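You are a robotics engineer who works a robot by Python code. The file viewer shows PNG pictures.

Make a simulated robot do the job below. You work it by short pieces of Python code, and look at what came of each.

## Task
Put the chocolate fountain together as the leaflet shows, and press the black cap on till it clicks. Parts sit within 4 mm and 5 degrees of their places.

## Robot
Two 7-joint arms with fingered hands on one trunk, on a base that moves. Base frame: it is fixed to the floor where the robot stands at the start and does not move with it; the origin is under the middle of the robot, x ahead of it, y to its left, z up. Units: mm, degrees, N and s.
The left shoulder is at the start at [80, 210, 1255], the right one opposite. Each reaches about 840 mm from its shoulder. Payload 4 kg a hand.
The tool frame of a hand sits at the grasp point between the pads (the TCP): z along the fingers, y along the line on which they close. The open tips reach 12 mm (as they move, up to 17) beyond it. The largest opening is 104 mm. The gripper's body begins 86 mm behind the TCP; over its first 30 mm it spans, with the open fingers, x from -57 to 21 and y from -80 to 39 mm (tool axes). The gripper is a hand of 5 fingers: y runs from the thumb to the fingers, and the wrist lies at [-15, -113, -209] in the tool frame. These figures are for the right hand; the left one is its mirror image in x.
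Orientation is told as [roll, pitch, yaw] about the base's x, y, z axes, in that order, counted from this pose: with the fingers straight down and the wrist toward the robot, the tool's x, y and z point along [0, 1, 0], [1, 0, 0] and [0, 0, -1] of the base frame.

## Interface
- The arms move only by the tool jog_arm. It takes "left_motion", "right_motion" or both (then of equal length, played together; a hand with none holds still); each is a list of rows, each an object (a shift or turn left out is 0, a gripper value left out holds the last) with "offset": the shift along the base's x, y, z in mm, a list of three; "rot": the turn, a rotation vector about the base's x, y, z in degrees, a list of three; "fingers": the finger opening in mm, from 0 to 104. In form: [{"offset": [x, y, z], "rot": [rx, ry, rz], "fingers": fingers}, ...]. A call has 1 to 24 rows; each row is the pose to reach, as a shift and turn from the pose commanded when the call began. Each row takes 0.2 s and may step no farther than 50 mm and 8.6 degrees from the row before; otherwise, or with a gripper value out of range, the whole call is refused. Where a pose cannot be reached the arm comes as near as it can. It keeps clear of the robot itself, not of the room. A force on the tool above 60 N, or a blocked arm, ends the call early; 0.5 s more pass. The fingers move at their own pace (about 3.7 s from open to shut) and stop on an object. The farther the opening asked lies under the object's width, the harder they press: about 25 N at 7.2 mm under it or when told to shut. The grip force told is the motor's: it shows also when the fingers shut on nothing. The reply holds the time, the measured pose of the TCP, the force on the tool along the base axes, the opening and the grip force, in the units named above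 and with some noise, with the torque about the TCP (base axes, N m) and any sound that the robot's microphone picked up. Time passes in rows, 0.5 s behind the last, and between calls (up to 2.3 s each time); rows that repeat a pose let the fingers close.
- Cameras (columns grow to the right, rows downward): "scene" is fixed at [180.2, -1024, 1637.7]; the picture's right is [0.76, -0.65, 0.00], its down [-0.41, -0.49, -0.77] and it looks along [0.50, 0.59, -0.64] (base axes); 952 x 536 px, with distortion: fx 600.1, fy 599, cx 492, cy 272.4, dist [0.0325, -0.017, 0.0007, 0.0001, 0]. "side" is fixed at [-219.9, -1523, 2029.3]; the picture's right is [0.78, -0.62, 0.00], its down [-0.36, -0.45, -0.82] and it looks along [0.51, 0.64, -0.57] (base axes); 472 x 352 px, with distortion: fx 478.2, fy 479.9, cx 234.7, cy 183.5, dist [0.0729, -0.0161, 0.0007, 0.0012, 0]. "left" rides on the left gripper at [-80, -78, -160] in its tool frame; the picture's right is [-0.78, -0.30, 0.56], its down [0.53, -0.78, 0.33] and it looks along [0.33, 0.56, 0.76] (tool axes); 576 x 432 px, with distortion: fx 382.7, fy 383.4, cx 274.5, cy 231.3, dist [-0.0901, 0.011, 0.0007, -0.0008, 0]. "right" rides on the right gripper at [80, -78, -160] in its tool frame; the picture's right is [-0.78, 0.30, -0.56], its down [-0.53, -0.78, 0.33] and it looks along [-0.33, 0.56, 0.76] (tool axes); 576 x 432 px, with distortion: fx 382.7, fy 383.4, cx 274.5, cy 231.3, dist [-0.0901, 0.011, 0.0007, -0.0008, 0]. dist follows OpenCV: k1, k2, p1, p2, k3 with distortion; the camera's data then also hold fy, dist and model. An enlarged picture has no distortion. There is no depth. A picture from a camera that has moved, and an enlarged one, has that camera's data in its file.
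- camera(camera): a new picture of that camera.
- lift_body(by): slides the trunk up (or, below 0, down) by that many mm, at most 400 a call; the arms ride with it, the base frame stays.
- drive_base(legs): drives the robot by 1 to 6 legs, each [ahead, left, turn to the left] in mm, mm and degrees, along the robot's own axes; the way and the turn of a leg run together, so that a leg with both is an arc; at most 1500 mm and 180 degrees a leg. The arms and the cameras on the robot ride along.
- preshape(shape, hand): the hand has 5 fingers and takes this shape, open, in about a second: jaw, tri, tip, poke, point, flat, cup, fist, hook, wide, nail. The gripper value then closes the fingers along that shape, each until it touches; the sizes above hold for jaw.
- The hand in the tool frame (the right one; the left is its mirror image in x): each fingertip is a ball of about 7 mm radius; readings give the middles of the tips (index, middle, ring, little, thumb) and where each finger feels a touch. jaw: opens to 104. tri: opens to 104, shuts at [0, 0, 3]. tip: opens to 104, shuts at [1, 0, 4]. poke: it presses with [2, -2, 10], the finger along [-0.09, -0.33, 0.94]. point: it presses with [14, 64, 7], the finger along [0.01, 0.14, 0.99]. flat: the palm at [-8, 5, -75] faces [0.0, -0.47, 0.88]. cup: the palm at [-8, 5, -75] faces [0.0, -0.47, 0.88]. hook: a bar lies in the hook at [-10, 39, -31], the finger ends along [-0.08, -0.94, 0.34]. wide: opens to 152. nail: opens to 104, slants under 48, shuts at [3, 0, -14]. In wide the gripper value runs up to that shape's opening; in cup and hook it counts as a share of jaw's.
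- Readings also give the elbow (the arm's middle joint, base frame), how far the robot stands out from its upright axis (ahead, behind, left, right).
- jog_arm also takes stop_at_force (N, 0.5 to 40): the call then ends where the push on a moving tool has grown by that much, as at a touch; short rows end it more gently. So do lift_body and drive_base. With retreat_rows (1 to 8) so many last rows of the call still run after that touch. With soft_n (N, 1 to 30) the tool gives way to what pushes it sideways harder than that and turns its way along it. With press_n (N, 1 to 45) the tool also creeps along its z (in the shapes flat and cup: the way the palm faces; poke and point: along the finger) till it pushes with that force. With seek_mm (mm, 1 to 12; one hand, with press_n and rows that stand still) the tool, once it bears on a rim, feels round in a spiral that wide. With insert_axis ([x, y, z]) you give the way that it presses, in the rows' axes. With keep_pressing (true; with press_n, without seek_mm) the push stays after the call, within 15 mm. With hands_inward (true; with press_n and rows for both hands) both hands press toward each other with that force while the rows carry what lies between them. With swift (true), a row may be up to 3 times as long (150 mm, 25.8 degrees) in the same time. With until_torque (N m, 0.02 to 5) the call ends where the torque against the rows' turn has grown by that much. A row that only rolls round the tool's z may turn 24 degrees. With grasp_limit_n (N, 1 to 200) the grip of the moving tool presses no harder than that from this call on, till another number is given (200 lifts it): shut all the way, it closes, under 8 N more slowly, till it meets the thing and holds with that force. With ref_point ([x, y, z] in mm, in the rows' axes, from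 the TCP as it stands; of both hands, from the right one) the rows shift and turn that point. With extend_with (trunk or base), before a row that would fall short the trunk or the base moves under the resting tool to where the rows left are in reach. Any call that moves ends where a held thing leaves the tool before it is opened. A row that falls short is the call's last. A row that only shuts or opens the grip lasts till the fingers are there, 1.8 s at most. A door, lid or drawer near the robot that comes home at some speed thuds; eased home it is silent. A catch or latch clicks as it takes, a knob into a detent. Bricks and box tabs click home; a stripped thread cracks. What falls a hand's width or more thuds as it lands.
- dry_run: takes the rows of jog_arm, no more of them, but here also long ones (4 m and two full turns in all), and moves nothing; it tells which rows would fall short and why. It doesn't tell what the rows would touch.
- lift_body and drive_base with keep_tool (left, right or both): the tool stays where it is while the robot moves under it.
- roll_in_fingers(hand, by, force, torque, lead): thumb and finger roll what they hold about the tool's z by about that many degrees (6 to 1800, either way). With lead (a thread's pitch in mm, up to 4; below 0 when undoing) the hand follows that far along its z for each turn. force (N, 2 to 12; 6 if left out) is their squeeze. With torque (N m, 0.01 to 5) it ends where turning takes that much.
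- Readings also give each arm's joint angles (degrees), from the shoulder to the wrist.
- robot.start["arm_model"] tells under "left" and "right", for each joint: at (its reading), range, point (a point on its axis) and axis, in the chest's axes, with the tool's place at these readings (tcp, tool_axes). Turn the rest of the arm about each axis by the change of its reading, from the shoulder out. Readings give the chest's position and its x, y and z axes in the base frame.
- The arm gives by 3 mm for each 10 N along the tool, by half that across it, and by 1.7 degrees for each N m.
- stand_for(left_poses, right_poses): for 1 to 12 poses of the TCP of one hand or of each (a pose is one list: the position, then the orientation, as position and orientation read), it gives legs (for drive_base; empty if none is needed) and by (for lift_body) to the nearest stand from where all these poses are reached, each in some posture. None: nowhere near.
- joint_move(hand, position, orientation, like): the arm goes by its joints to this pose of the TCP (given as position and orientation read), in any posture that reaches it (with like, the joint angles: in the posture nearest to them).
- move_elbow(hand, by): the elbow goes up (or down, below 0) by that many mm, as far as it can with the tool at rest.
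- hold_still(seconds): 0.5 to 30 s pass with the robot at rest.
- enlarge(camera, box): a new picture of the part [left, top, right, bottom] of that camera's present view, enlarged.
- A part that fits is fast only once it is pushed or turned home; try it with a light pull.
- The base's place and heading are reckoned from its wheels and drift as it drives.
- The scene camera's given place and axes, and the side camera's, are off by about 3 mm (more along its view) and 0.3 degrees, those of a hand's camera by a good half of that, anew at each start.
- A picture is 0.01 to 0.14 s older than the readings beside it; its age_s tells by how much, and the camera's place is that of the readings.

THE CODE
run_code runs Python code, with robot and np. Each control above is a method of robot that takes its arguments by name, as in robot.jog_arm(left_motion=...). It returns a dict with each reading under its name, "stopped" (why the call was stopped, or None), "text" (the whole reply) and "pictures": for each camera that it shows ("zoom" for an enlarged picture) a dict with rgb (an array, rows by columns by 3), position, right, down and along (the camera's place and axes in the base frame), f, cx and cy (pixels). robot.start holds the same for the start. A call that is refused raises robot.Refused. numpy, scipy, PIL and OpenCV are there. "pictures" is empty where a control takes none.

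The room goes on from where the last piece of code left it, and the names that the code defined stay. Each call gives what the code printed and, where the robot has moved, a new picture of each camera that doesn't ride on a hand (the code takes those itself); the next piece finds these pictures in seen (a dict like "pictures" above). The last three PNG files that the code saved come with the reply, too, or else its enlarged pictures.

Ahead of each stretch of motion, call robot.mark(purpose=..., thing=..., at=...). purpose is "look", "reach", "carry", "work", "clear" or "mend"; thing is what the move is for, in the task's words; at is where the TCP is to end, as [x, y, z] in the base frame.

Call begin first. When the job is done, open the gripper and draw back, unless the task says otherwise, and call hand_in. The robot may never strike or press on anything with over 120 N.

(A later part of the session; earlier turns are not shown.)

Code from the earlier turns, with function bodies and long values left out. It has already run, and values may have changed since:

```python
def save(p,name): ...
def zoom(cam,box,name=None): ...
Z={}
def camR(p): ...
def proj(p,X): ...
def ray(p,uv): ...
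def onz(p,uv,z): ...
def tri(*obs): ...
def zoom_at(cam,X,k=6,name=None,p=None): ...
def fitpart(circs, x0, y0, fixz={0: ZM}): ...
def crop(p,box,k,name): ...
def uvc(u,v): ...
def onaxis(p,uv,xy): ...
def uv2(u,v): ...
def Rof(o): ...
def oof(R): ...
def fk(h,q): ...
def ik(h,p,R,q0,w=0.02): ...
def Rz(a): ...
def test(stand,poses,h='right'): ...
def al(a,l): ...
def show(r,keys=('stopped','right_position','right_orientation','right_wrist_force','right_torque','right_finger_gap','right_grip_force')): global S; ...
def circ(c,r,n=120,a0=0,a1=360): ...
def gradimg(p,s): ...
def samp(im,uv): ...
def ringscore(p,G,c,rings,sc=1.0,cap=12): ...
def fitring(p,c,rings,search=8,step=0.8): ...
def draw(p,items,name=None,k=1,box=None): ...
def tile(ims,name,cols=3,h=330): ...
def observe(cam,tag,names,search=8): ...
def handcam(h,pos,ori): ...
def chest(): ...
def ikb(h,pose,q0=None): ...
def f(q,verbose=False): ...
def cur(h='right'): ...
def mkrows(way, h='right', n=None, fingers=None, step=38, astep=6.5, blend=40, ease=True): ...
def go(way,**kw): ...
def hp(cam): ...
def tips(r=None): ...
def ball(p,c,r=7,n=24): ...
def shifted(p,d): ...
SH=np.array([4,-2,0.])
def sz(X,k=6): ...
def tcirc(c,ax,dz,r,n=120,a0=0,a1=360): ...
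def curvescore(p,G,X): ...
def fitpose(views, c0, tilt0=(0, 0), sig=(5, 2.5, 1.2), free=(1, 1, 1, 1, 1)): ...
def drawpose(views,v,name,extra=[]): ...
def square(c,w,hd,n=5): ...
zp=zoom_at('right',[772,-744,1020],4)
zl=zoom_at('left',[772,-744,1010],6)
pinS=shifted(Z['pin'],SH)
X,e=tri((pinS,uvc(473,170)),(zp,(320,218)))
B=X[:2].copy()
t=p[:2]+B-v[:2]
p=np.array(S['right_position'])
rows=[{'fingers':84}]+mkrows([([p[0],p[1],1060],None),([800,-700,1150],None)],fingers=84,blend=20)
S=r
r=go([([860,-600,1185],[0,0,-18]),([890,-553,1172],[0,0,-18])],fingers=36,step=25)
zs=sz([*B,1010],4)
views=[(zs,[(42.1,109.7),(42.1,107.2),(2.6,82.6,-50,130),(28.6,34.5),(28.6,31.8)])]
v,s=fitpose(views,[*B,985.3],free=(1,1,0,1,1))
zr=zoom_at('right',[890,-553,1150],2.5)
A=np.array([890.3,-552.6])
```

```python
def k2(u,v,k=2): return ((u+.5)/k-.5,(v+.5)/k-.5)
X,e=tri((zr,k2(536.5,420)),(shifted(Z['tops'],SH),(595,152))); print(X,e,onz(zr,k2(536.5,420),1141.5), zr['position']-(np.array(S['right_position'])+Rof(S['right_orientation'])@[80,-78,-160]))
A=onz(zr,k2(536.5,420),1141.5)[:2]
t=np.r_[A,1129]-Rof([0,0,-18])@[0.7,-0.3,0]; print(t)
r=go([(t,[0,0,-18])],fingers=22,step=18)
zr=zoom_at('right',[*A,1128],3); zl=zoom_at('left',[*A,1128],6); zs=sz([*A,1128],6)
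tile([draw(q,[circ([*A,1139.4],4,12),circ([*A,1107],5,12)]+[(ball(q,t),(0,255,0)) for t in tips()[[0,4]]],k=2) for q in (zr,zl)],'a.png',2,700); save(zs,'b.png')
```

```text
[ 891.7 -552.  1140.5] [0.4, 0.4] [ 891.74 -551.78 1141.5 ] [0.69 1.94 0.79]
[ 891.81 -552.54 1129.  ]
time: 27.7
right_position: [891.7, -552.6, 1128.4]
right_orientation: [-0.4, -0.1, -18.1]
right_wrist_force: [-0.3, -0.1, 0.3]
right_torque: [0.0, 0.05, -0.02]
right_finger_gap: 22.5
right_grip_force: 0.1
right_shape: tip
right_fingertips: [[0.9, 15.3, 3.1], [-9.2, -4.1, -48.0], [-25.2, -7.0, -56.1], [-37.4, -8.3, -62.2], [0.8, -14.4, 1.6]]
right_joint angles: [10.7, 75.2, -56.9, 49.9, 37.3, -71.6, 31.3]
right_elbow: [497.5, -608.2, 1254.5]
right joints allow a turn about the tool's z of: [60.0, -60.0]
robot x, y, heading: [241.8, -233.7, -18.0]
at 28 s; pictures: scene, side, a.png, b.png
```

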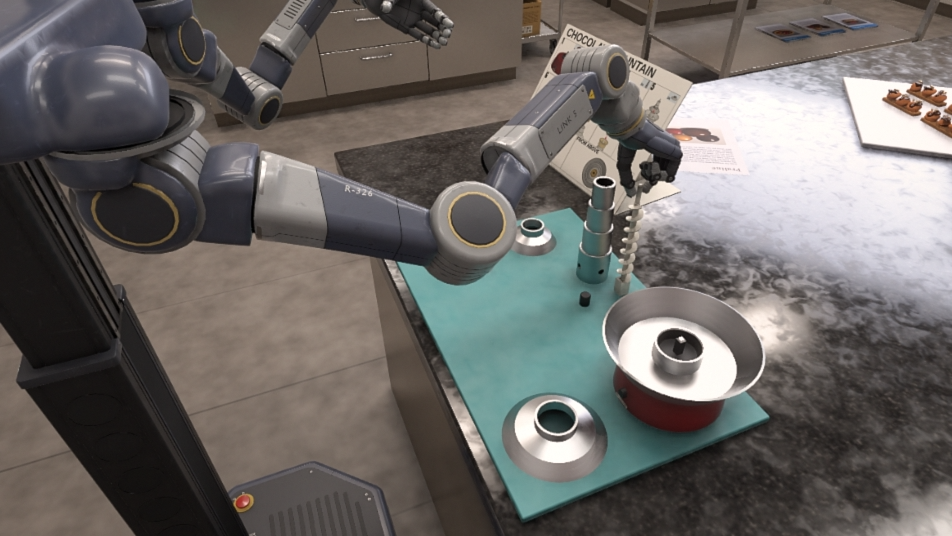

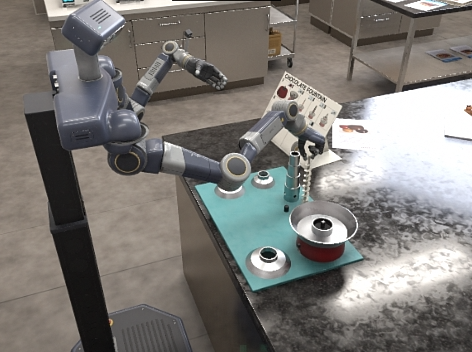

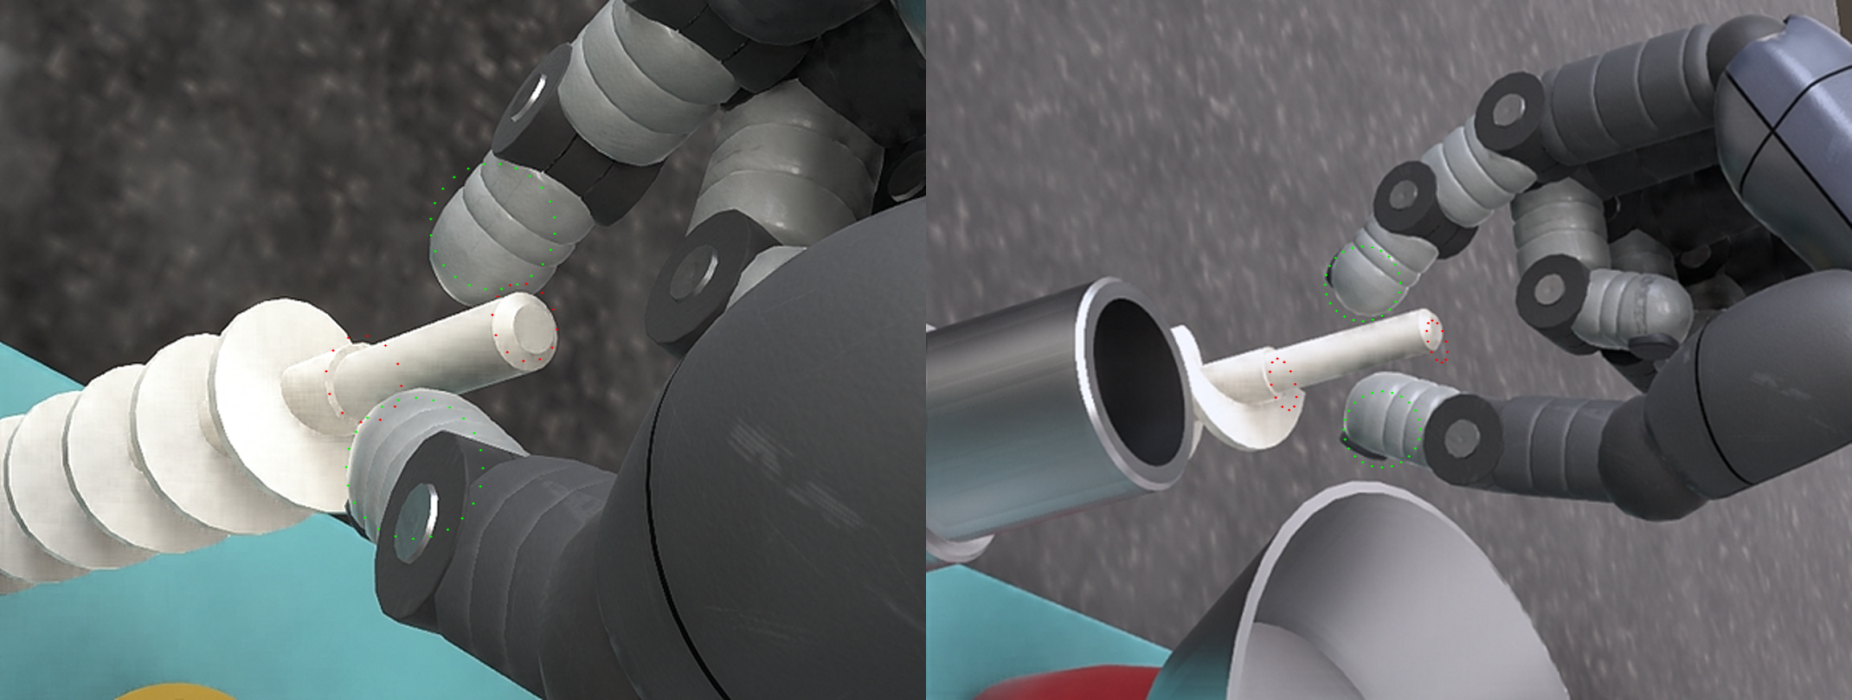

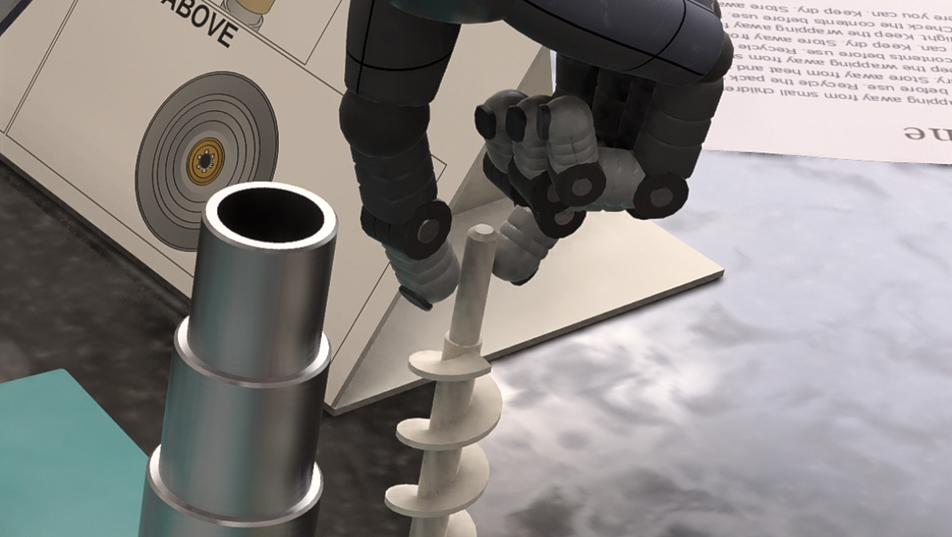

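```python
def T(u,v,h=700,H=435): return ((u+.5)*H/h-.5,(v+.5)*H/h-.5)
def intool(X): return Rof(S['right_orientation']).T@(np.array(X)-S['right_position'])
for n,a,b_ in [('index',(490,247),(516,262)),('thumb',(417,458),(432,283)),('tip',(532,330),(483,229))]:
    X,e=tri((zr,T(*a)),(zs,b_)); print(n,intool(X),e)
zl_=shifted(zl,[-2.5,0,1])
for n,a,b_ in [('index',(490,247),(1368-926,280)),('thumb',(417,458),(1382-926,410)),('tip',(532,330),(1432-926,329)),('midDIP',(692,272),(1551-926,290))]:
    X,e=tri((zr,T(*a)),(zl_,T(*b_))); print(n,intool(X),e)
def ontoolx(p,uv,x):
    o,d=ray(p,uv); R=Rof(S['right_orientation']); o=intool(o); d=R.T@d; return o+d*(x-o[0])/d[0]
print('little PIP',ontoolx(zs,(663,195),-50),'DIP',ontoolx(zs,(581,186),-46),'ring DIP',ontoolx(zs,(563,215),-33))
```

```text
index [ 0.98 12.3   1.51] [0.3, 0.3]
thumb [  0.94 -13.56   1.67] [0.2, 0.2]
tip [  0.21  -1.02 -12.2 ] [0.2, 0.2]
index [ 1.77 11.84  0.21] [0.6, 0.6]
thumb [  2.1  -14.15  -0.74] [0.2, 0.2]
tip [ -0.36  -0.2  -11.  ] [0.4, 0.4]
midDIP [ -1.61   1.35 -34.59] [0.4, 0.4]
little PIP [-50.    13.21 -46.67] DIP [-46.    -9.36 -52.13] ring DIP [-33.    -2.57 -35.18]
at 28 s; pictures: none, as the robot has not moved
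```

```python
d=list(Rof([0,0,-18])@[-0.8,0,0])
r=robot.jog_arm(right_motion=[{'offset':d,'fingers':18},{'offset':d,'fingers':0}],grasp_limit_n=14); show(r)
zr=zoom_at('right',[*A,1128],3); zl=zoom_at('left',[*A,1128],6); zs=sz([*A,930],6)
tile([np.asarray(q['rgb']) for q in (zr,zl,zs)],'a.png',3,435)
```

```text
time: 29.6
right_position: [890.6, -553.2, 1127.9]
right_orientation: [-0.3, -0.1, -18.1]
right_wrist_force: [0.0, 0.1, 0.0]
right_torque: [0.0, 0.0, -0.01]
right_finger_gap: 2.7
right_grip_force: 13.4
right_shape: tip
right_fingertips: [[1.0, 8.6, 3.8], [-8.5, -3.9, -53.0], [-25.6, -7.2, -60.7], [-36.0, -6.9, -66.9], [-0.5, -7.7, 3.4]]
right_touch: [[-0.3, 5.4, 4.1], -, -, -, [-1.3, -3.6, 2.2]]
right_joint angles: [10.9, 75.1, -56.9, 50.1, 37.3, -71.6, 31.3]
right_elbow: [494.4, -613.6, 1256.3]
right joints allow a turn about the tool's z of: [60.0, -60.0]
robot x, y, heading: [241.8, -233.7, -18.0]
at 30 s; pictures: scene, side, a.png
```

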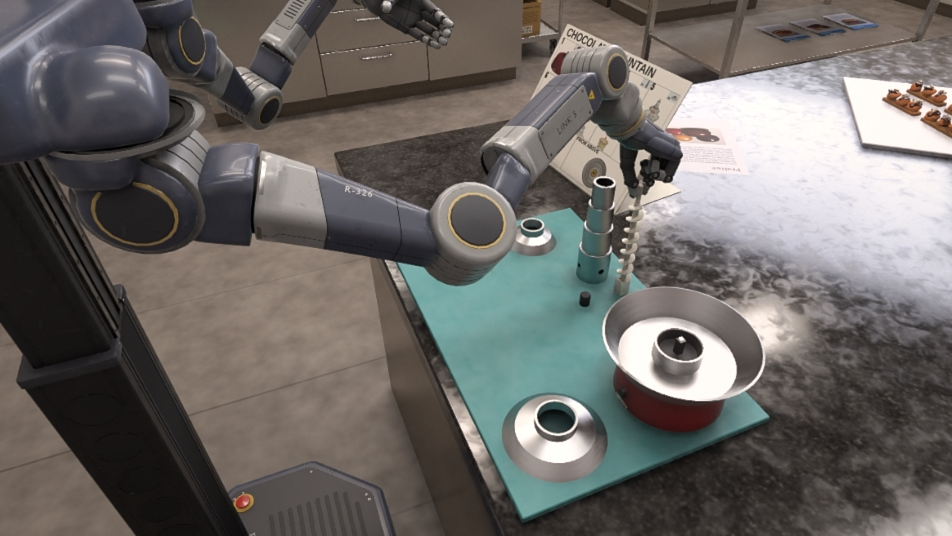

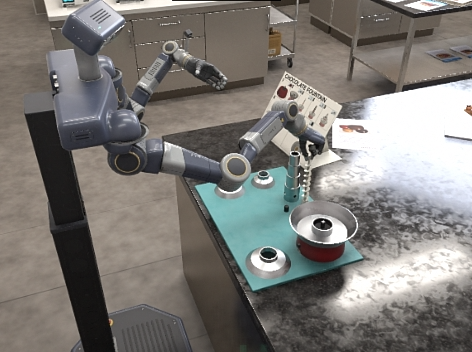

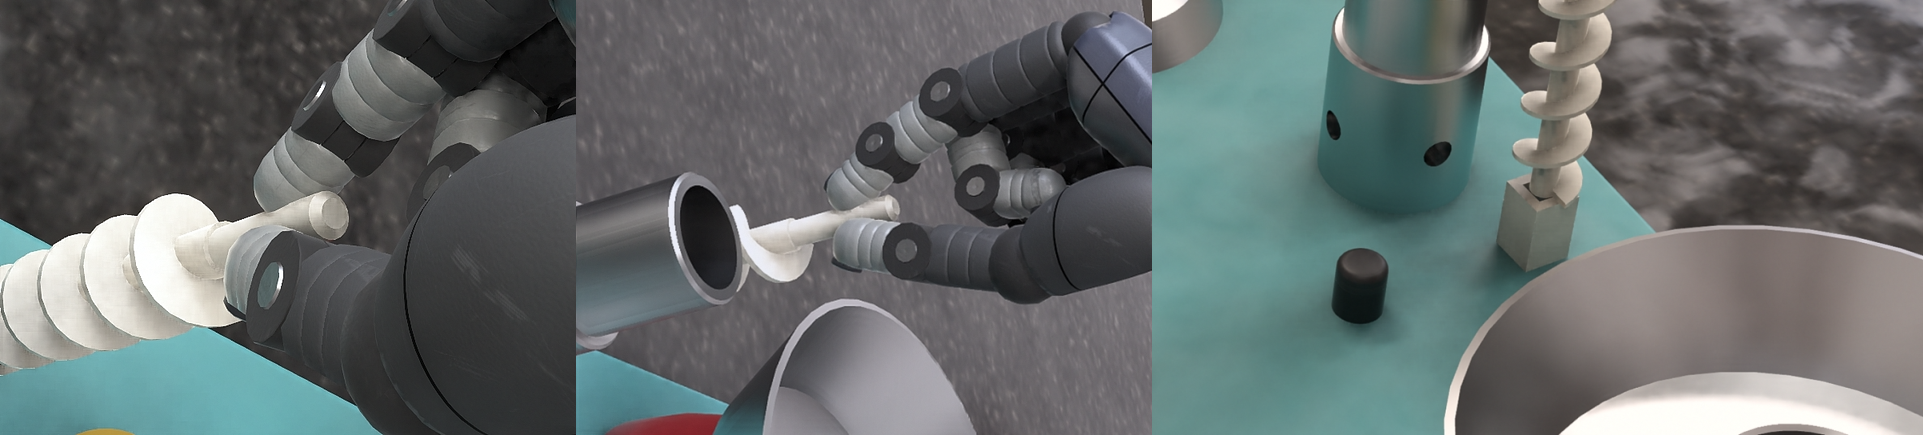

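```python
robot.mark(purpose='carry',thing='auger',at=[*B,1210])
p=np.array(S['right_position'])
r=go([([p[0],p[1],1264],None),([*(B+[12,19]),1264],[0,0,-19]),([*B,1250],[0,0,-19.3])],step=22,blend=40)
zr=zoom_at('right',[*B,1040],6); zl=zoom_at('left',[*B,1040],6); zs=sz([*B,1040],6)
ex=[(square([*B,1023.5],10,-18,1),(0,255,0))]
tile([draw(q,ex,k=2) for q in (zr,zl)],'a.png',2,870); draw(zs,ex,'b.png',k=2,box=[300,100,700,450])
```

```text
time: 34.4
right_position: [771.1, -744.4, 1252.3]
right_orientation: [-0.2, 0.2, -19.5]
right_wrist_force: [0.7, -1.2, -0.7]
right_torque: [0.03, -0.01, 0.01]
right_finger_gap: 2.7
right_grip_force: 14.1
right_shape: tip
right_fingertips: [[1.0, 8.6, 3.8], [-9.8, -1.8, -58.5], [-25.0, -4.0, -64.2], [-37.3, -4.8, -70.7], [1.1, -7.8, 3.1]]
right_touch: [[-0.4, 5.0, 3.9], -, -, -, [0.0, -2.7, 3.3]]
right_joint angles: [37.2, 82.6, -45.9, 61.2, 50.2, -86.7, 10.7]
right_elbow: [409.4, -710.2, 1290.2]
right joints allow a turn about the tool's z of: [100.0, -60.0]
robot x, y, heading: [241.8, -233.7, -18.0]
at 34 s; pictures: scene, side, b.png
```

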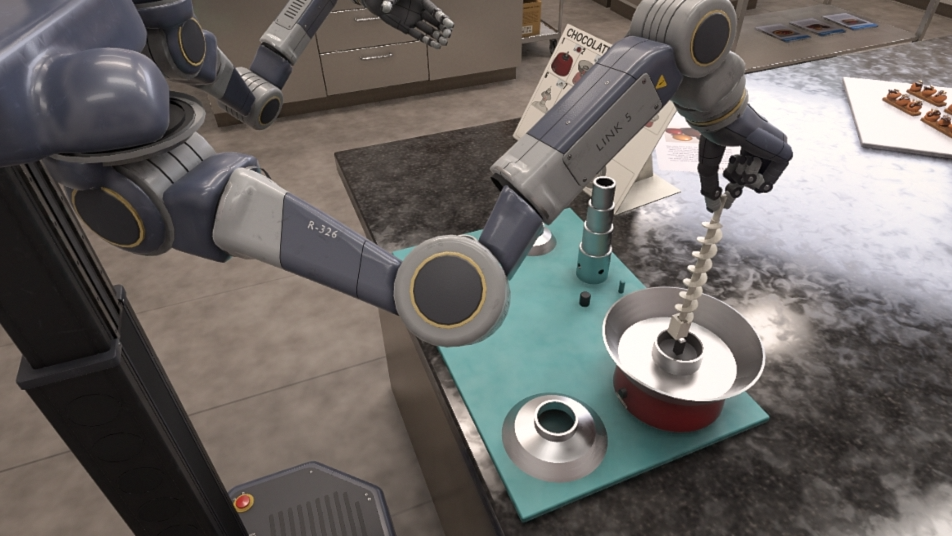

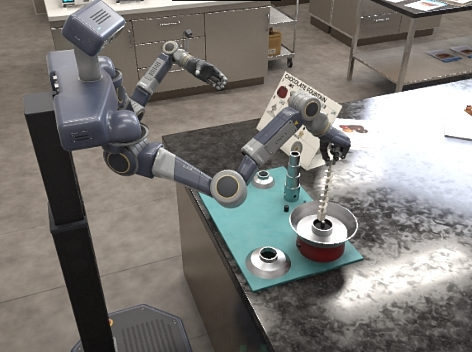

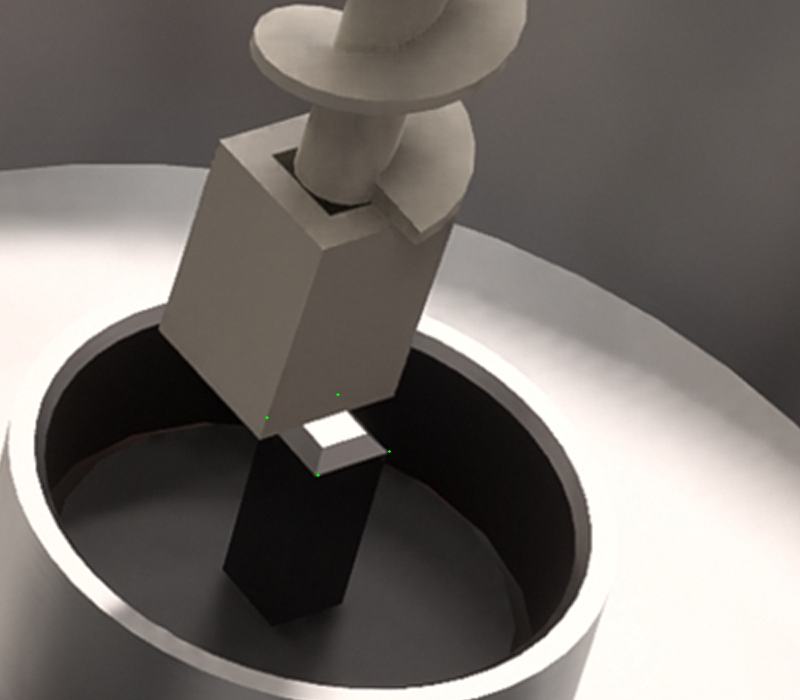

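```python
def cb(u,v,x0,y0,k=2): return (x0+(u+.5)/k-.5,y0+(v+.5)/k-.5)
zf=S['right_position'][2]-212.4
q=[onz(zs,cb(*p_,300,100),zf) for p_ in [(159,328),(260,440),(396,396)]]
print([ (np.linalg.norm(q[i+1]-q[i]).round(1),np.degrees(np.arctan2(*(q[i+1]-q[i])[1::-1])).round(1)) for i in range(2)],(q[0]+q[2])/2)
fc=(q[0]+q[2])/2
q=[onz(zs,cb(*p_,300,100),zf+30) for p_ in [(220,141),(324,250)]]; print(np.degrees(np.arctan2(*(q[1]-q[0])[1::-1])))
ex=[(square([*B,1023.5],10,-18,1),(0,255,0)),square(fc,19,-18,1),square(fc+[0,0,30],19,-18,1)]
draw(zl,ex,'a.png',k=3,box=[160,110,420,330]); draw(zr,ex,'b.png',k=2)
```

```text
[(np.float64(19.5), np.float64(-107.5)), (np.float64(18.6), np.float64(-18.2))] [ 760.24 -741.81 1039.9 ]
-106.93247474486341
at 34 s; pictures: a.png, b.png
```

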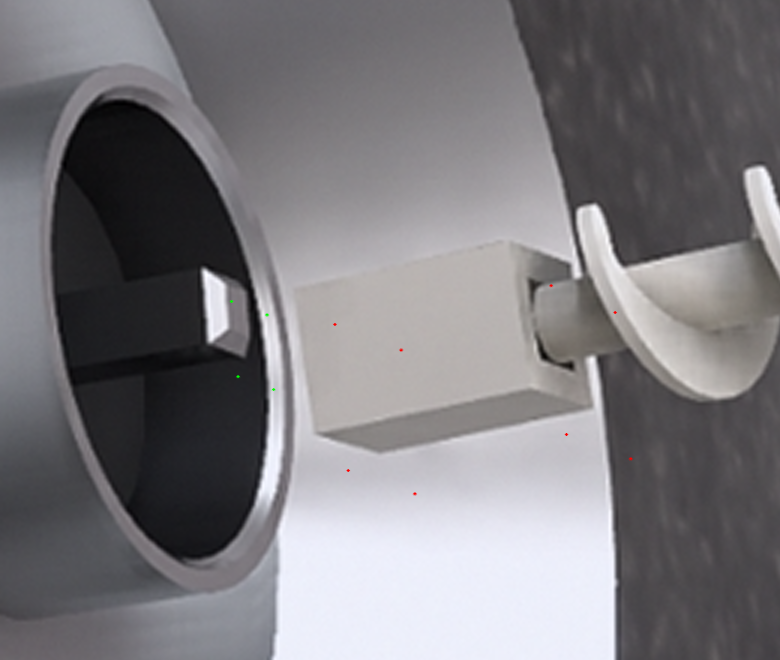

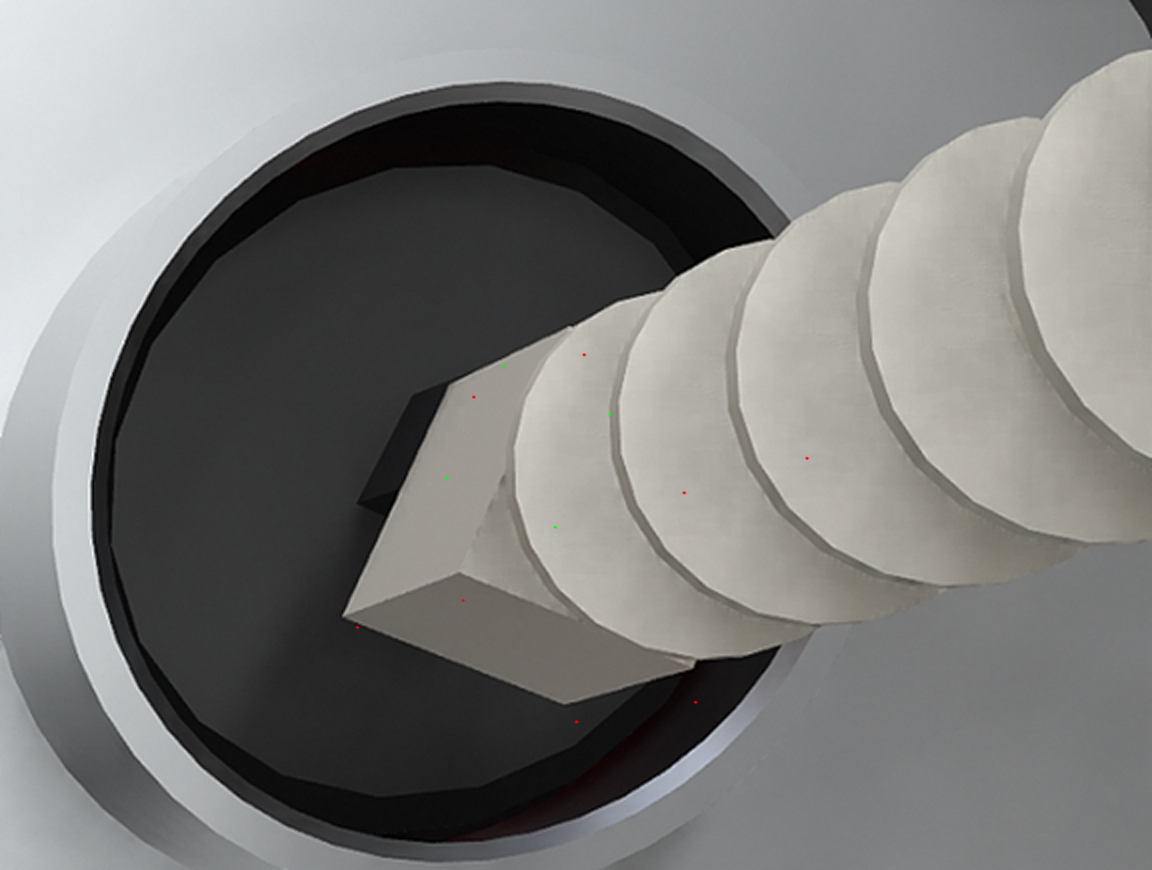

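```python
def rel(off,rot=(0,0,0),n=3,fingers=None,**kw):
    rows=[]
    for i in range(1,n+1):
        row={'offset':[float(a)*i/n for a in off],'rot':[float(a)*i/n for a in rot]}
        if fingers is not None: row['fingers']=fingers
        rows.append(row)
    r=robot.jog_arm(right_motion=rows,**kw); show(r); return r
r=rel([0,-0.5,-9],[-0.75,-2.8,0],3)
zr=zoom_at('right',[*B,1030],6); zl=zoom_at('left',[*B,1030],6); zs=sz([*B,1030],6)
fc=np.r_[B,S['right_position'][2]-212.4]
ex=[(square([*B,1023.5],10,-18,1),(0,255,0)),(square([*B,997.5],10,-18,1),(0,255,0)),square(fc,19,-18,1),square(fc+[0,0,30],19,-18,1)]
draw(zl,ex,'a.png',k=3,box=[160,110,420,330]); draw(zr,ex,'b.png',k=2); draw(zs,ex,'c.png',k=3,box=[350,130,620,400])
```

```text
time: 35.4
right_position: [771.0, -743.1, 1243.4]
right_orientation: [0.3, -3.0, -19.5]
right_wrist_force: [0.0, 0.2, -0.4]
right_torque: [0.0, 0.0, 0.03]
right_finger_gap: 2.7
right_grip_force: 14.5
right_shape: tip
right_fingertips: [[1.0, 8.6, 3.8], [-9.8, -1.8, -58.5], [-25.0, -4.0, -64.2], [-37.3, -4.8, -70.7], [1.1, -7.8, 3.1]]
right_touch: [[-0.5, 4.6, 4.2], -, -, -, [-0.5, -2.8, 3.0]]
right_joint angles: [39.1, 79.4, -45.8, 65.6, 48.8, -83.9, 11.7]
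right_elbow: [397.2, -713.6, 1270.5]
right joints allow a turn about the tool's z of: [100.0, -70.0]
robot x, y, heading: [241.8, -233.7, -18.0]
at 35 s; pictures: scene, side, a.png, b.png, c.png
```

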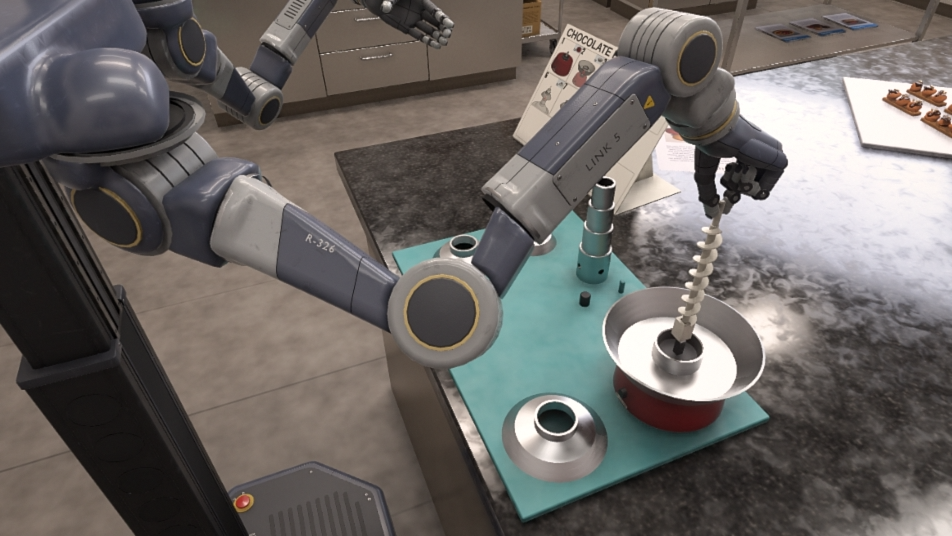

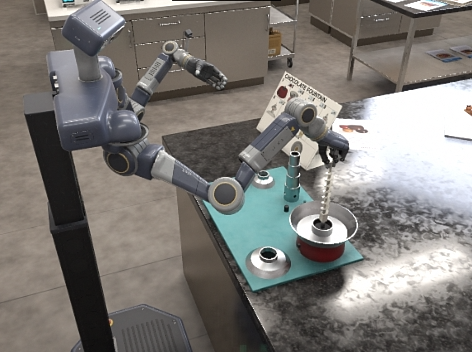

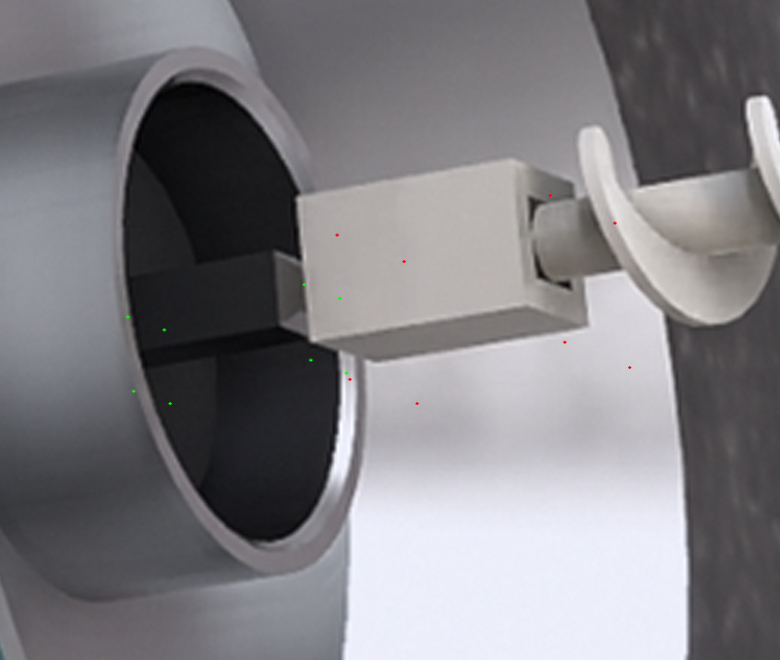

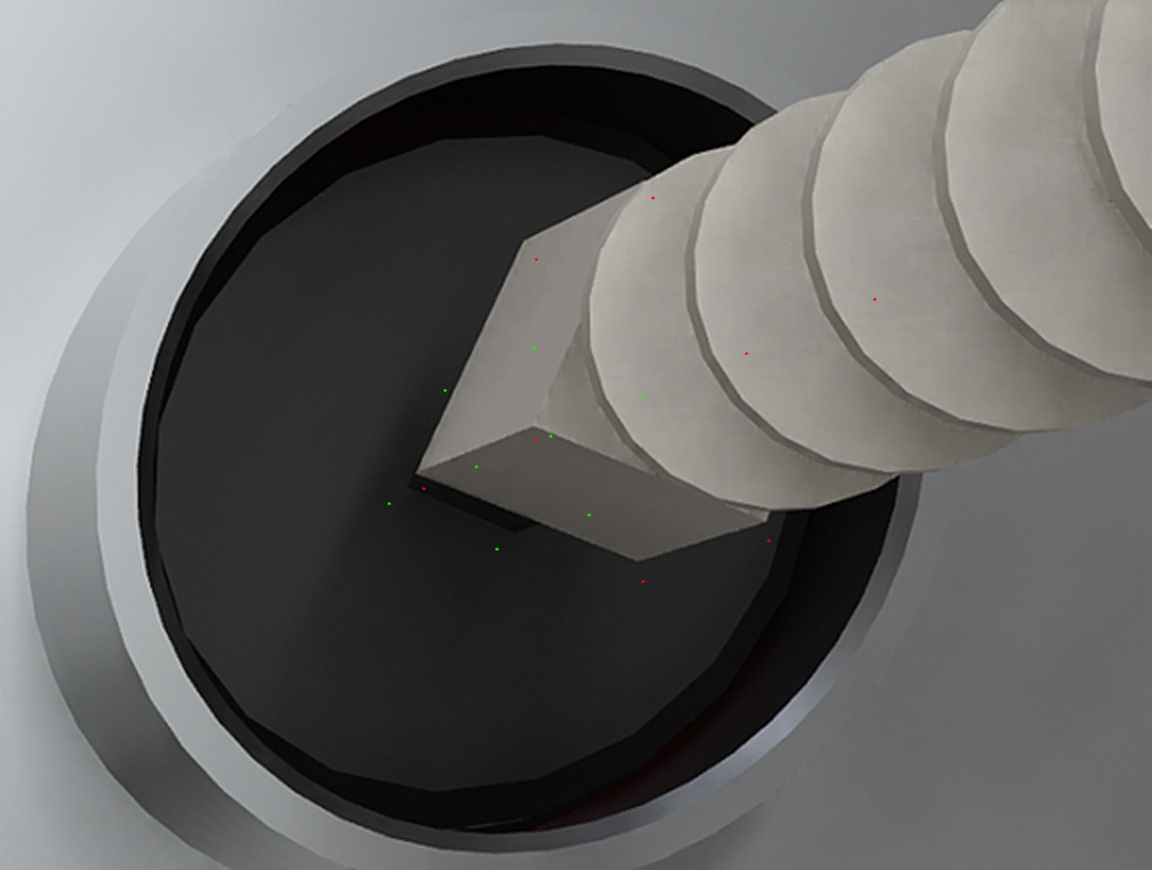

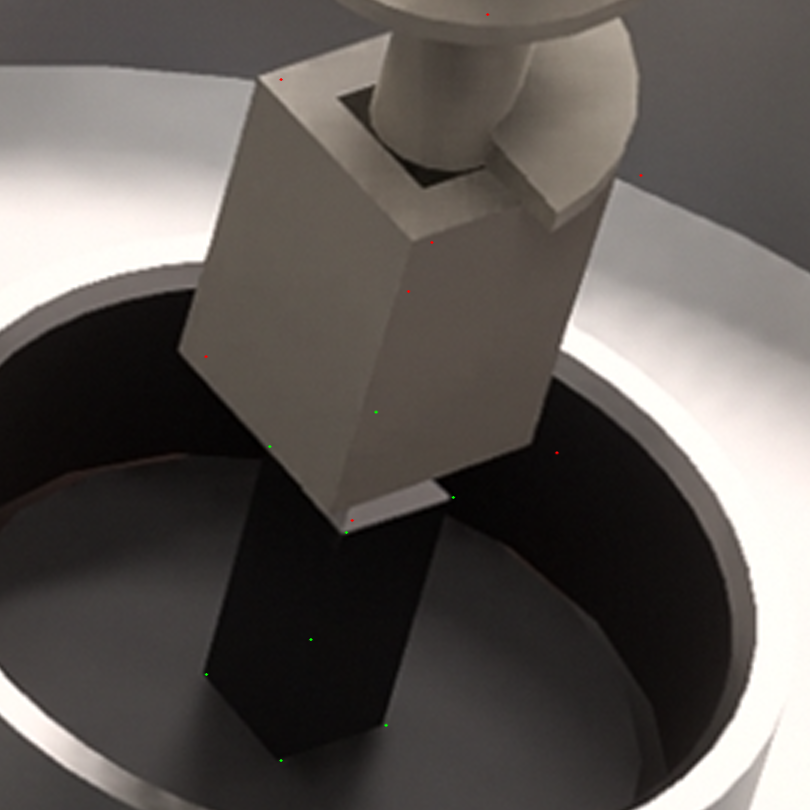

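```python
r=rel([-0.3,-2.1,-4],n=2)
def lookfoot():
    global zr,zl,zs
    zr=zoom_at('right',[*B,1030],6); zl=zoom_at('left',[*B,1030],6); zs=sz([*B,1030],6)
    fc=np.r_[B,S['right_position'][2]-212.4]
    ex=[(square([*B,1023.5],10,-18,1),(0,255,0)),(square([*B,997.5],10,-18,1),(0,255,0)),square(fc,19,-18,1),square(fc+[0,0,30],19,-18,1)]
    tile([draw(zl,ex,k=3,box=[160,80,420,350]),draw(zs,ex,k=3,box=[350,130,620,400])],'a.png',2,810)
lookfoot()
```

```text
time: 36.0
right_position: [770.2, -746.6, 1238.4]
right_orientation: [0.3, -2.9, -19.5]
right_wrist_force: [0.2, 0.4, -0.8]
right_torque: [-0.02, -0.01, 0.0]
right_finger_gap: 2.7
right_grip_force: 13.6
right_shape: tip
right_fingertips: [[1.0, 8.6, 3.8], [-9.8, -1.8, -58.5], [-25.0, -4.0, -64.2], [-37.3, -4.8, -70.7], [1.1, -7.8, 3.1]]
right_touch: [[0.1, 5.1, 4.2], -, -, -, [0.2, -3.6, 3.1]]
right_joint angles: [39.4, 78.8, -45.8, 65.7, 48.6, -83.6, 11.4]
right_elbow: [397.6, -708.1, 1272.0]
right joints allow a turn about the tool's z of: [100.0, -70.0]
robot x, y, heading: [241.8, -233.7, -18.0]
at 36 s; pictures: scene, side, a.png
```

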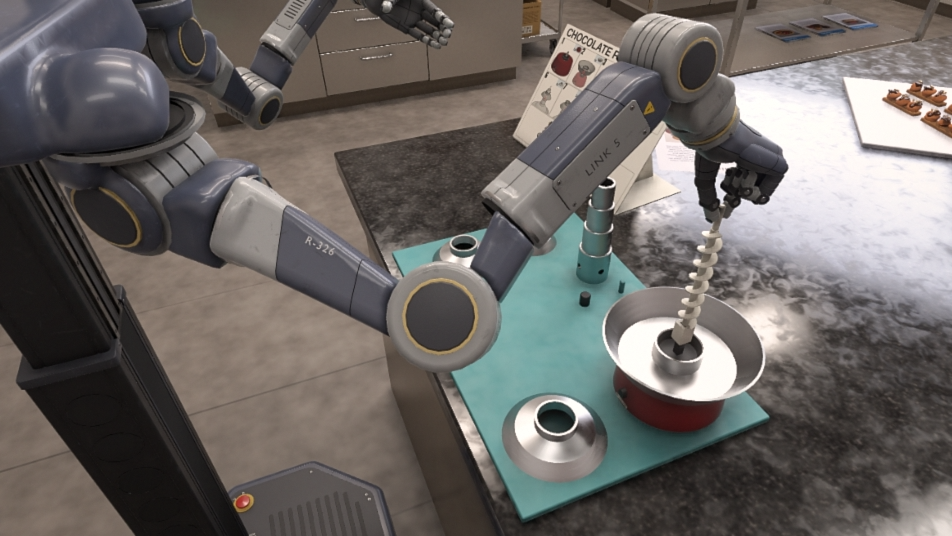

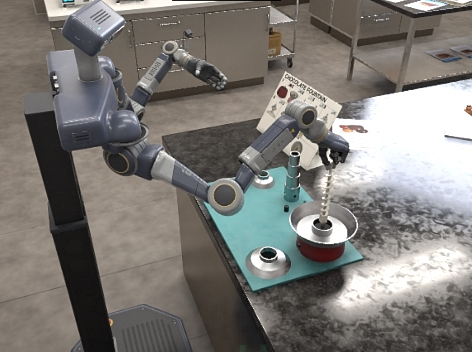

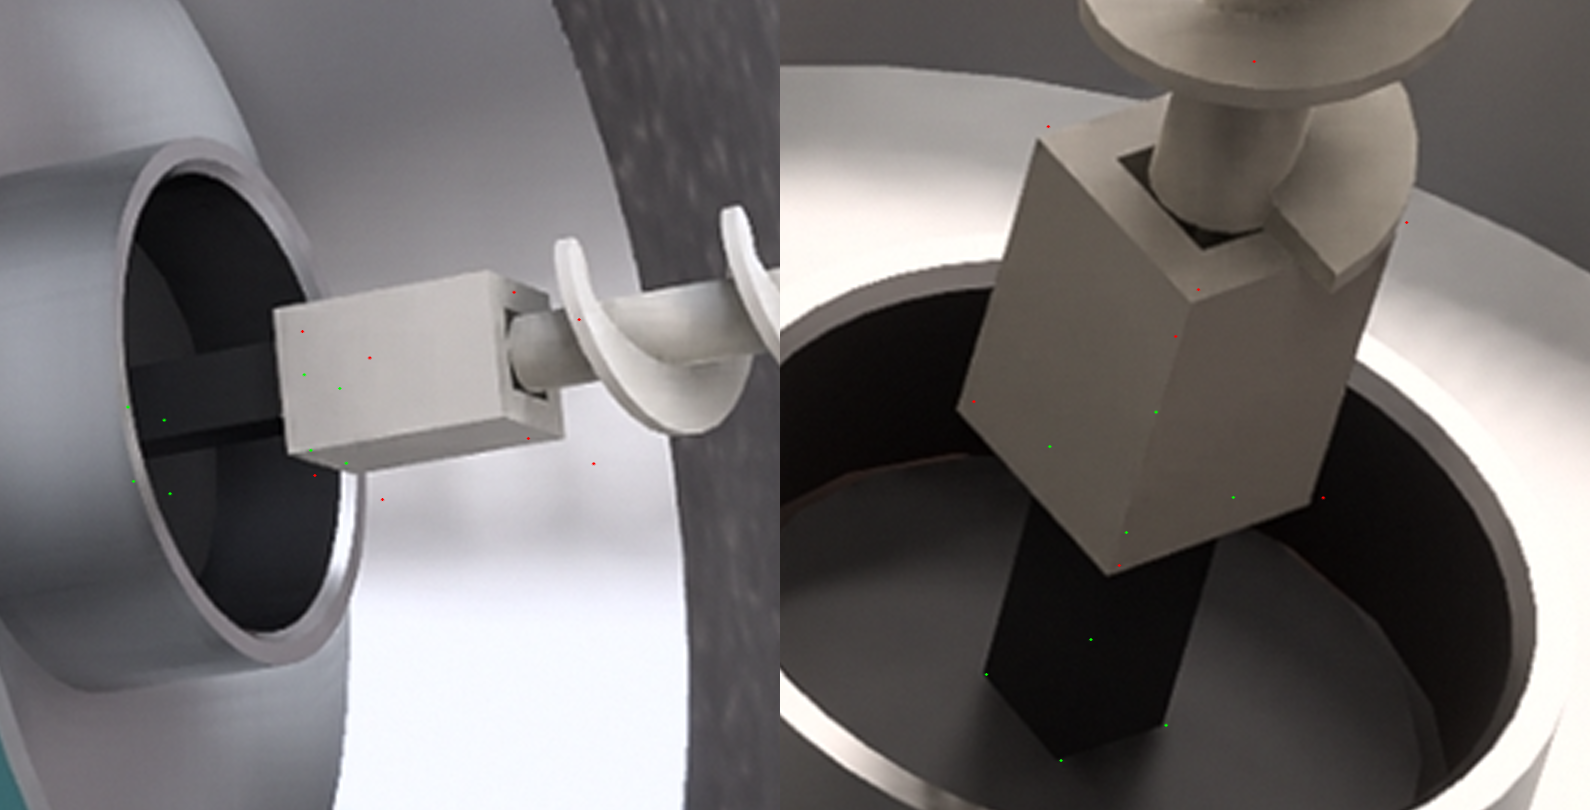

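```python
rows=[{'offset':[0.9,0.1,-z]} for z in (1,3,5,8,12,16,20,24,27,29,31,33)]
r=robot.jog_arm(right_motion=rows,stop_at_force=4); show(r); lookfoot()
```

```text
time: 39.1
right_position: [770.0, -743.9, 1210.7]
right_orientation: [0.5, -2.7, -19.5]
right_wrist_force: [-2.6, 2.6, -1.6]
right_torque: [0.02, 0.04, -0.02]
right_finger_gap: 2.7
right_grip_force: 13.5
right_shape: tip
right_fingertips: [[2.8, -0.2, 0.2], [-9.8, -1.8, -58.5], [-25.0, -4.0, -64.2], [-37.3, -4.8, -70.7], [-6.4, -0.2, 0.3]]
right_joint angles: [39.8, 74.9, -46.8, 67.1, 46.7, -81.3, 11.4]
right_elbow: [392.3, -703.4, 1252.2]
right joints allow a turn about the tool's z of: [100.0, -70.0]
robot x, y, heading: [241.8, -233.6, -18.0]
stopped in row 12 (right hand): the force on the tool changed by as much as was asked; the commanded pose now lies on the row's line, as far along as the tool got
at 39 s; pictures: scene, side, a.png
```

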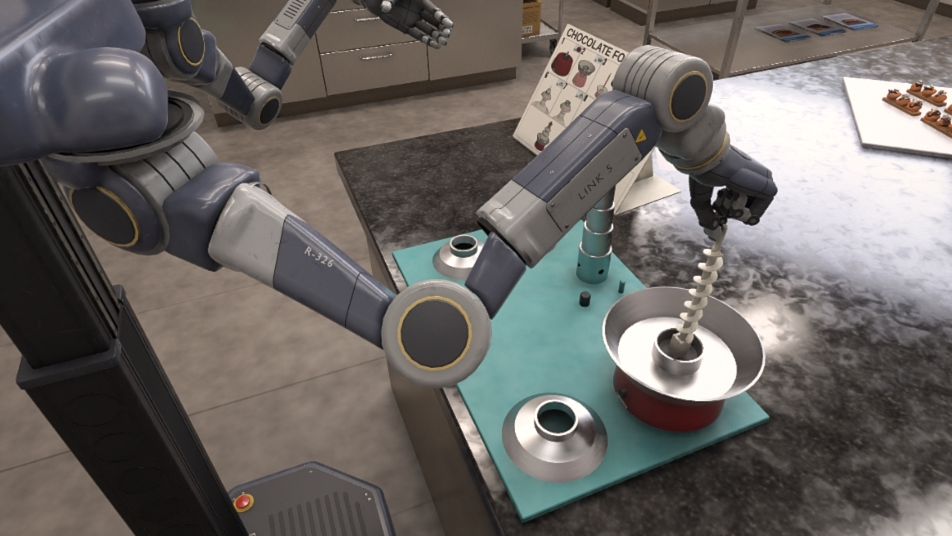

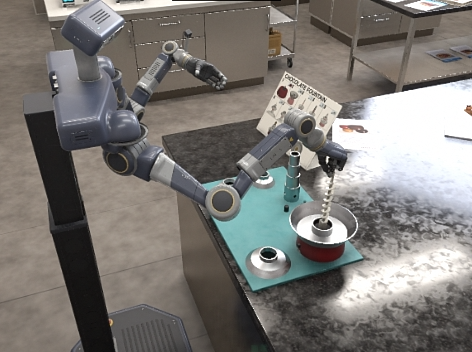

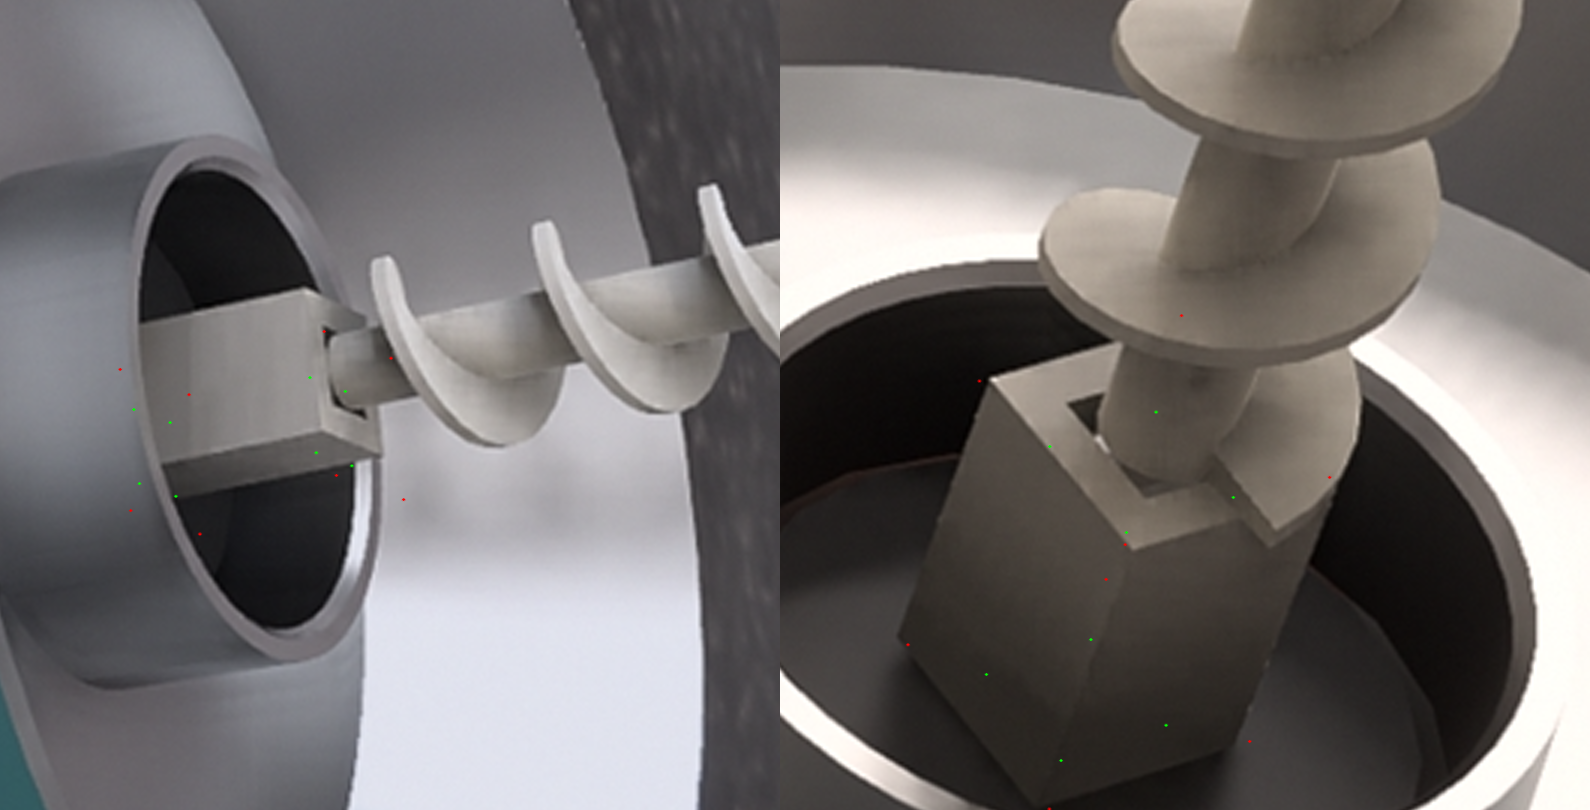

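```python
zr=zoom_at('right',[*B,1210],2.5); zl=zoom_at('left',[*B,1210],6); zs=sz([*B,1210],6)
tile([np.asarray(q['rgb']) for q in (zr,zl)],'a.png',2,600); save(zs,'b.png')
```

```text
at 39 s; pictures: a.png, b.png
```

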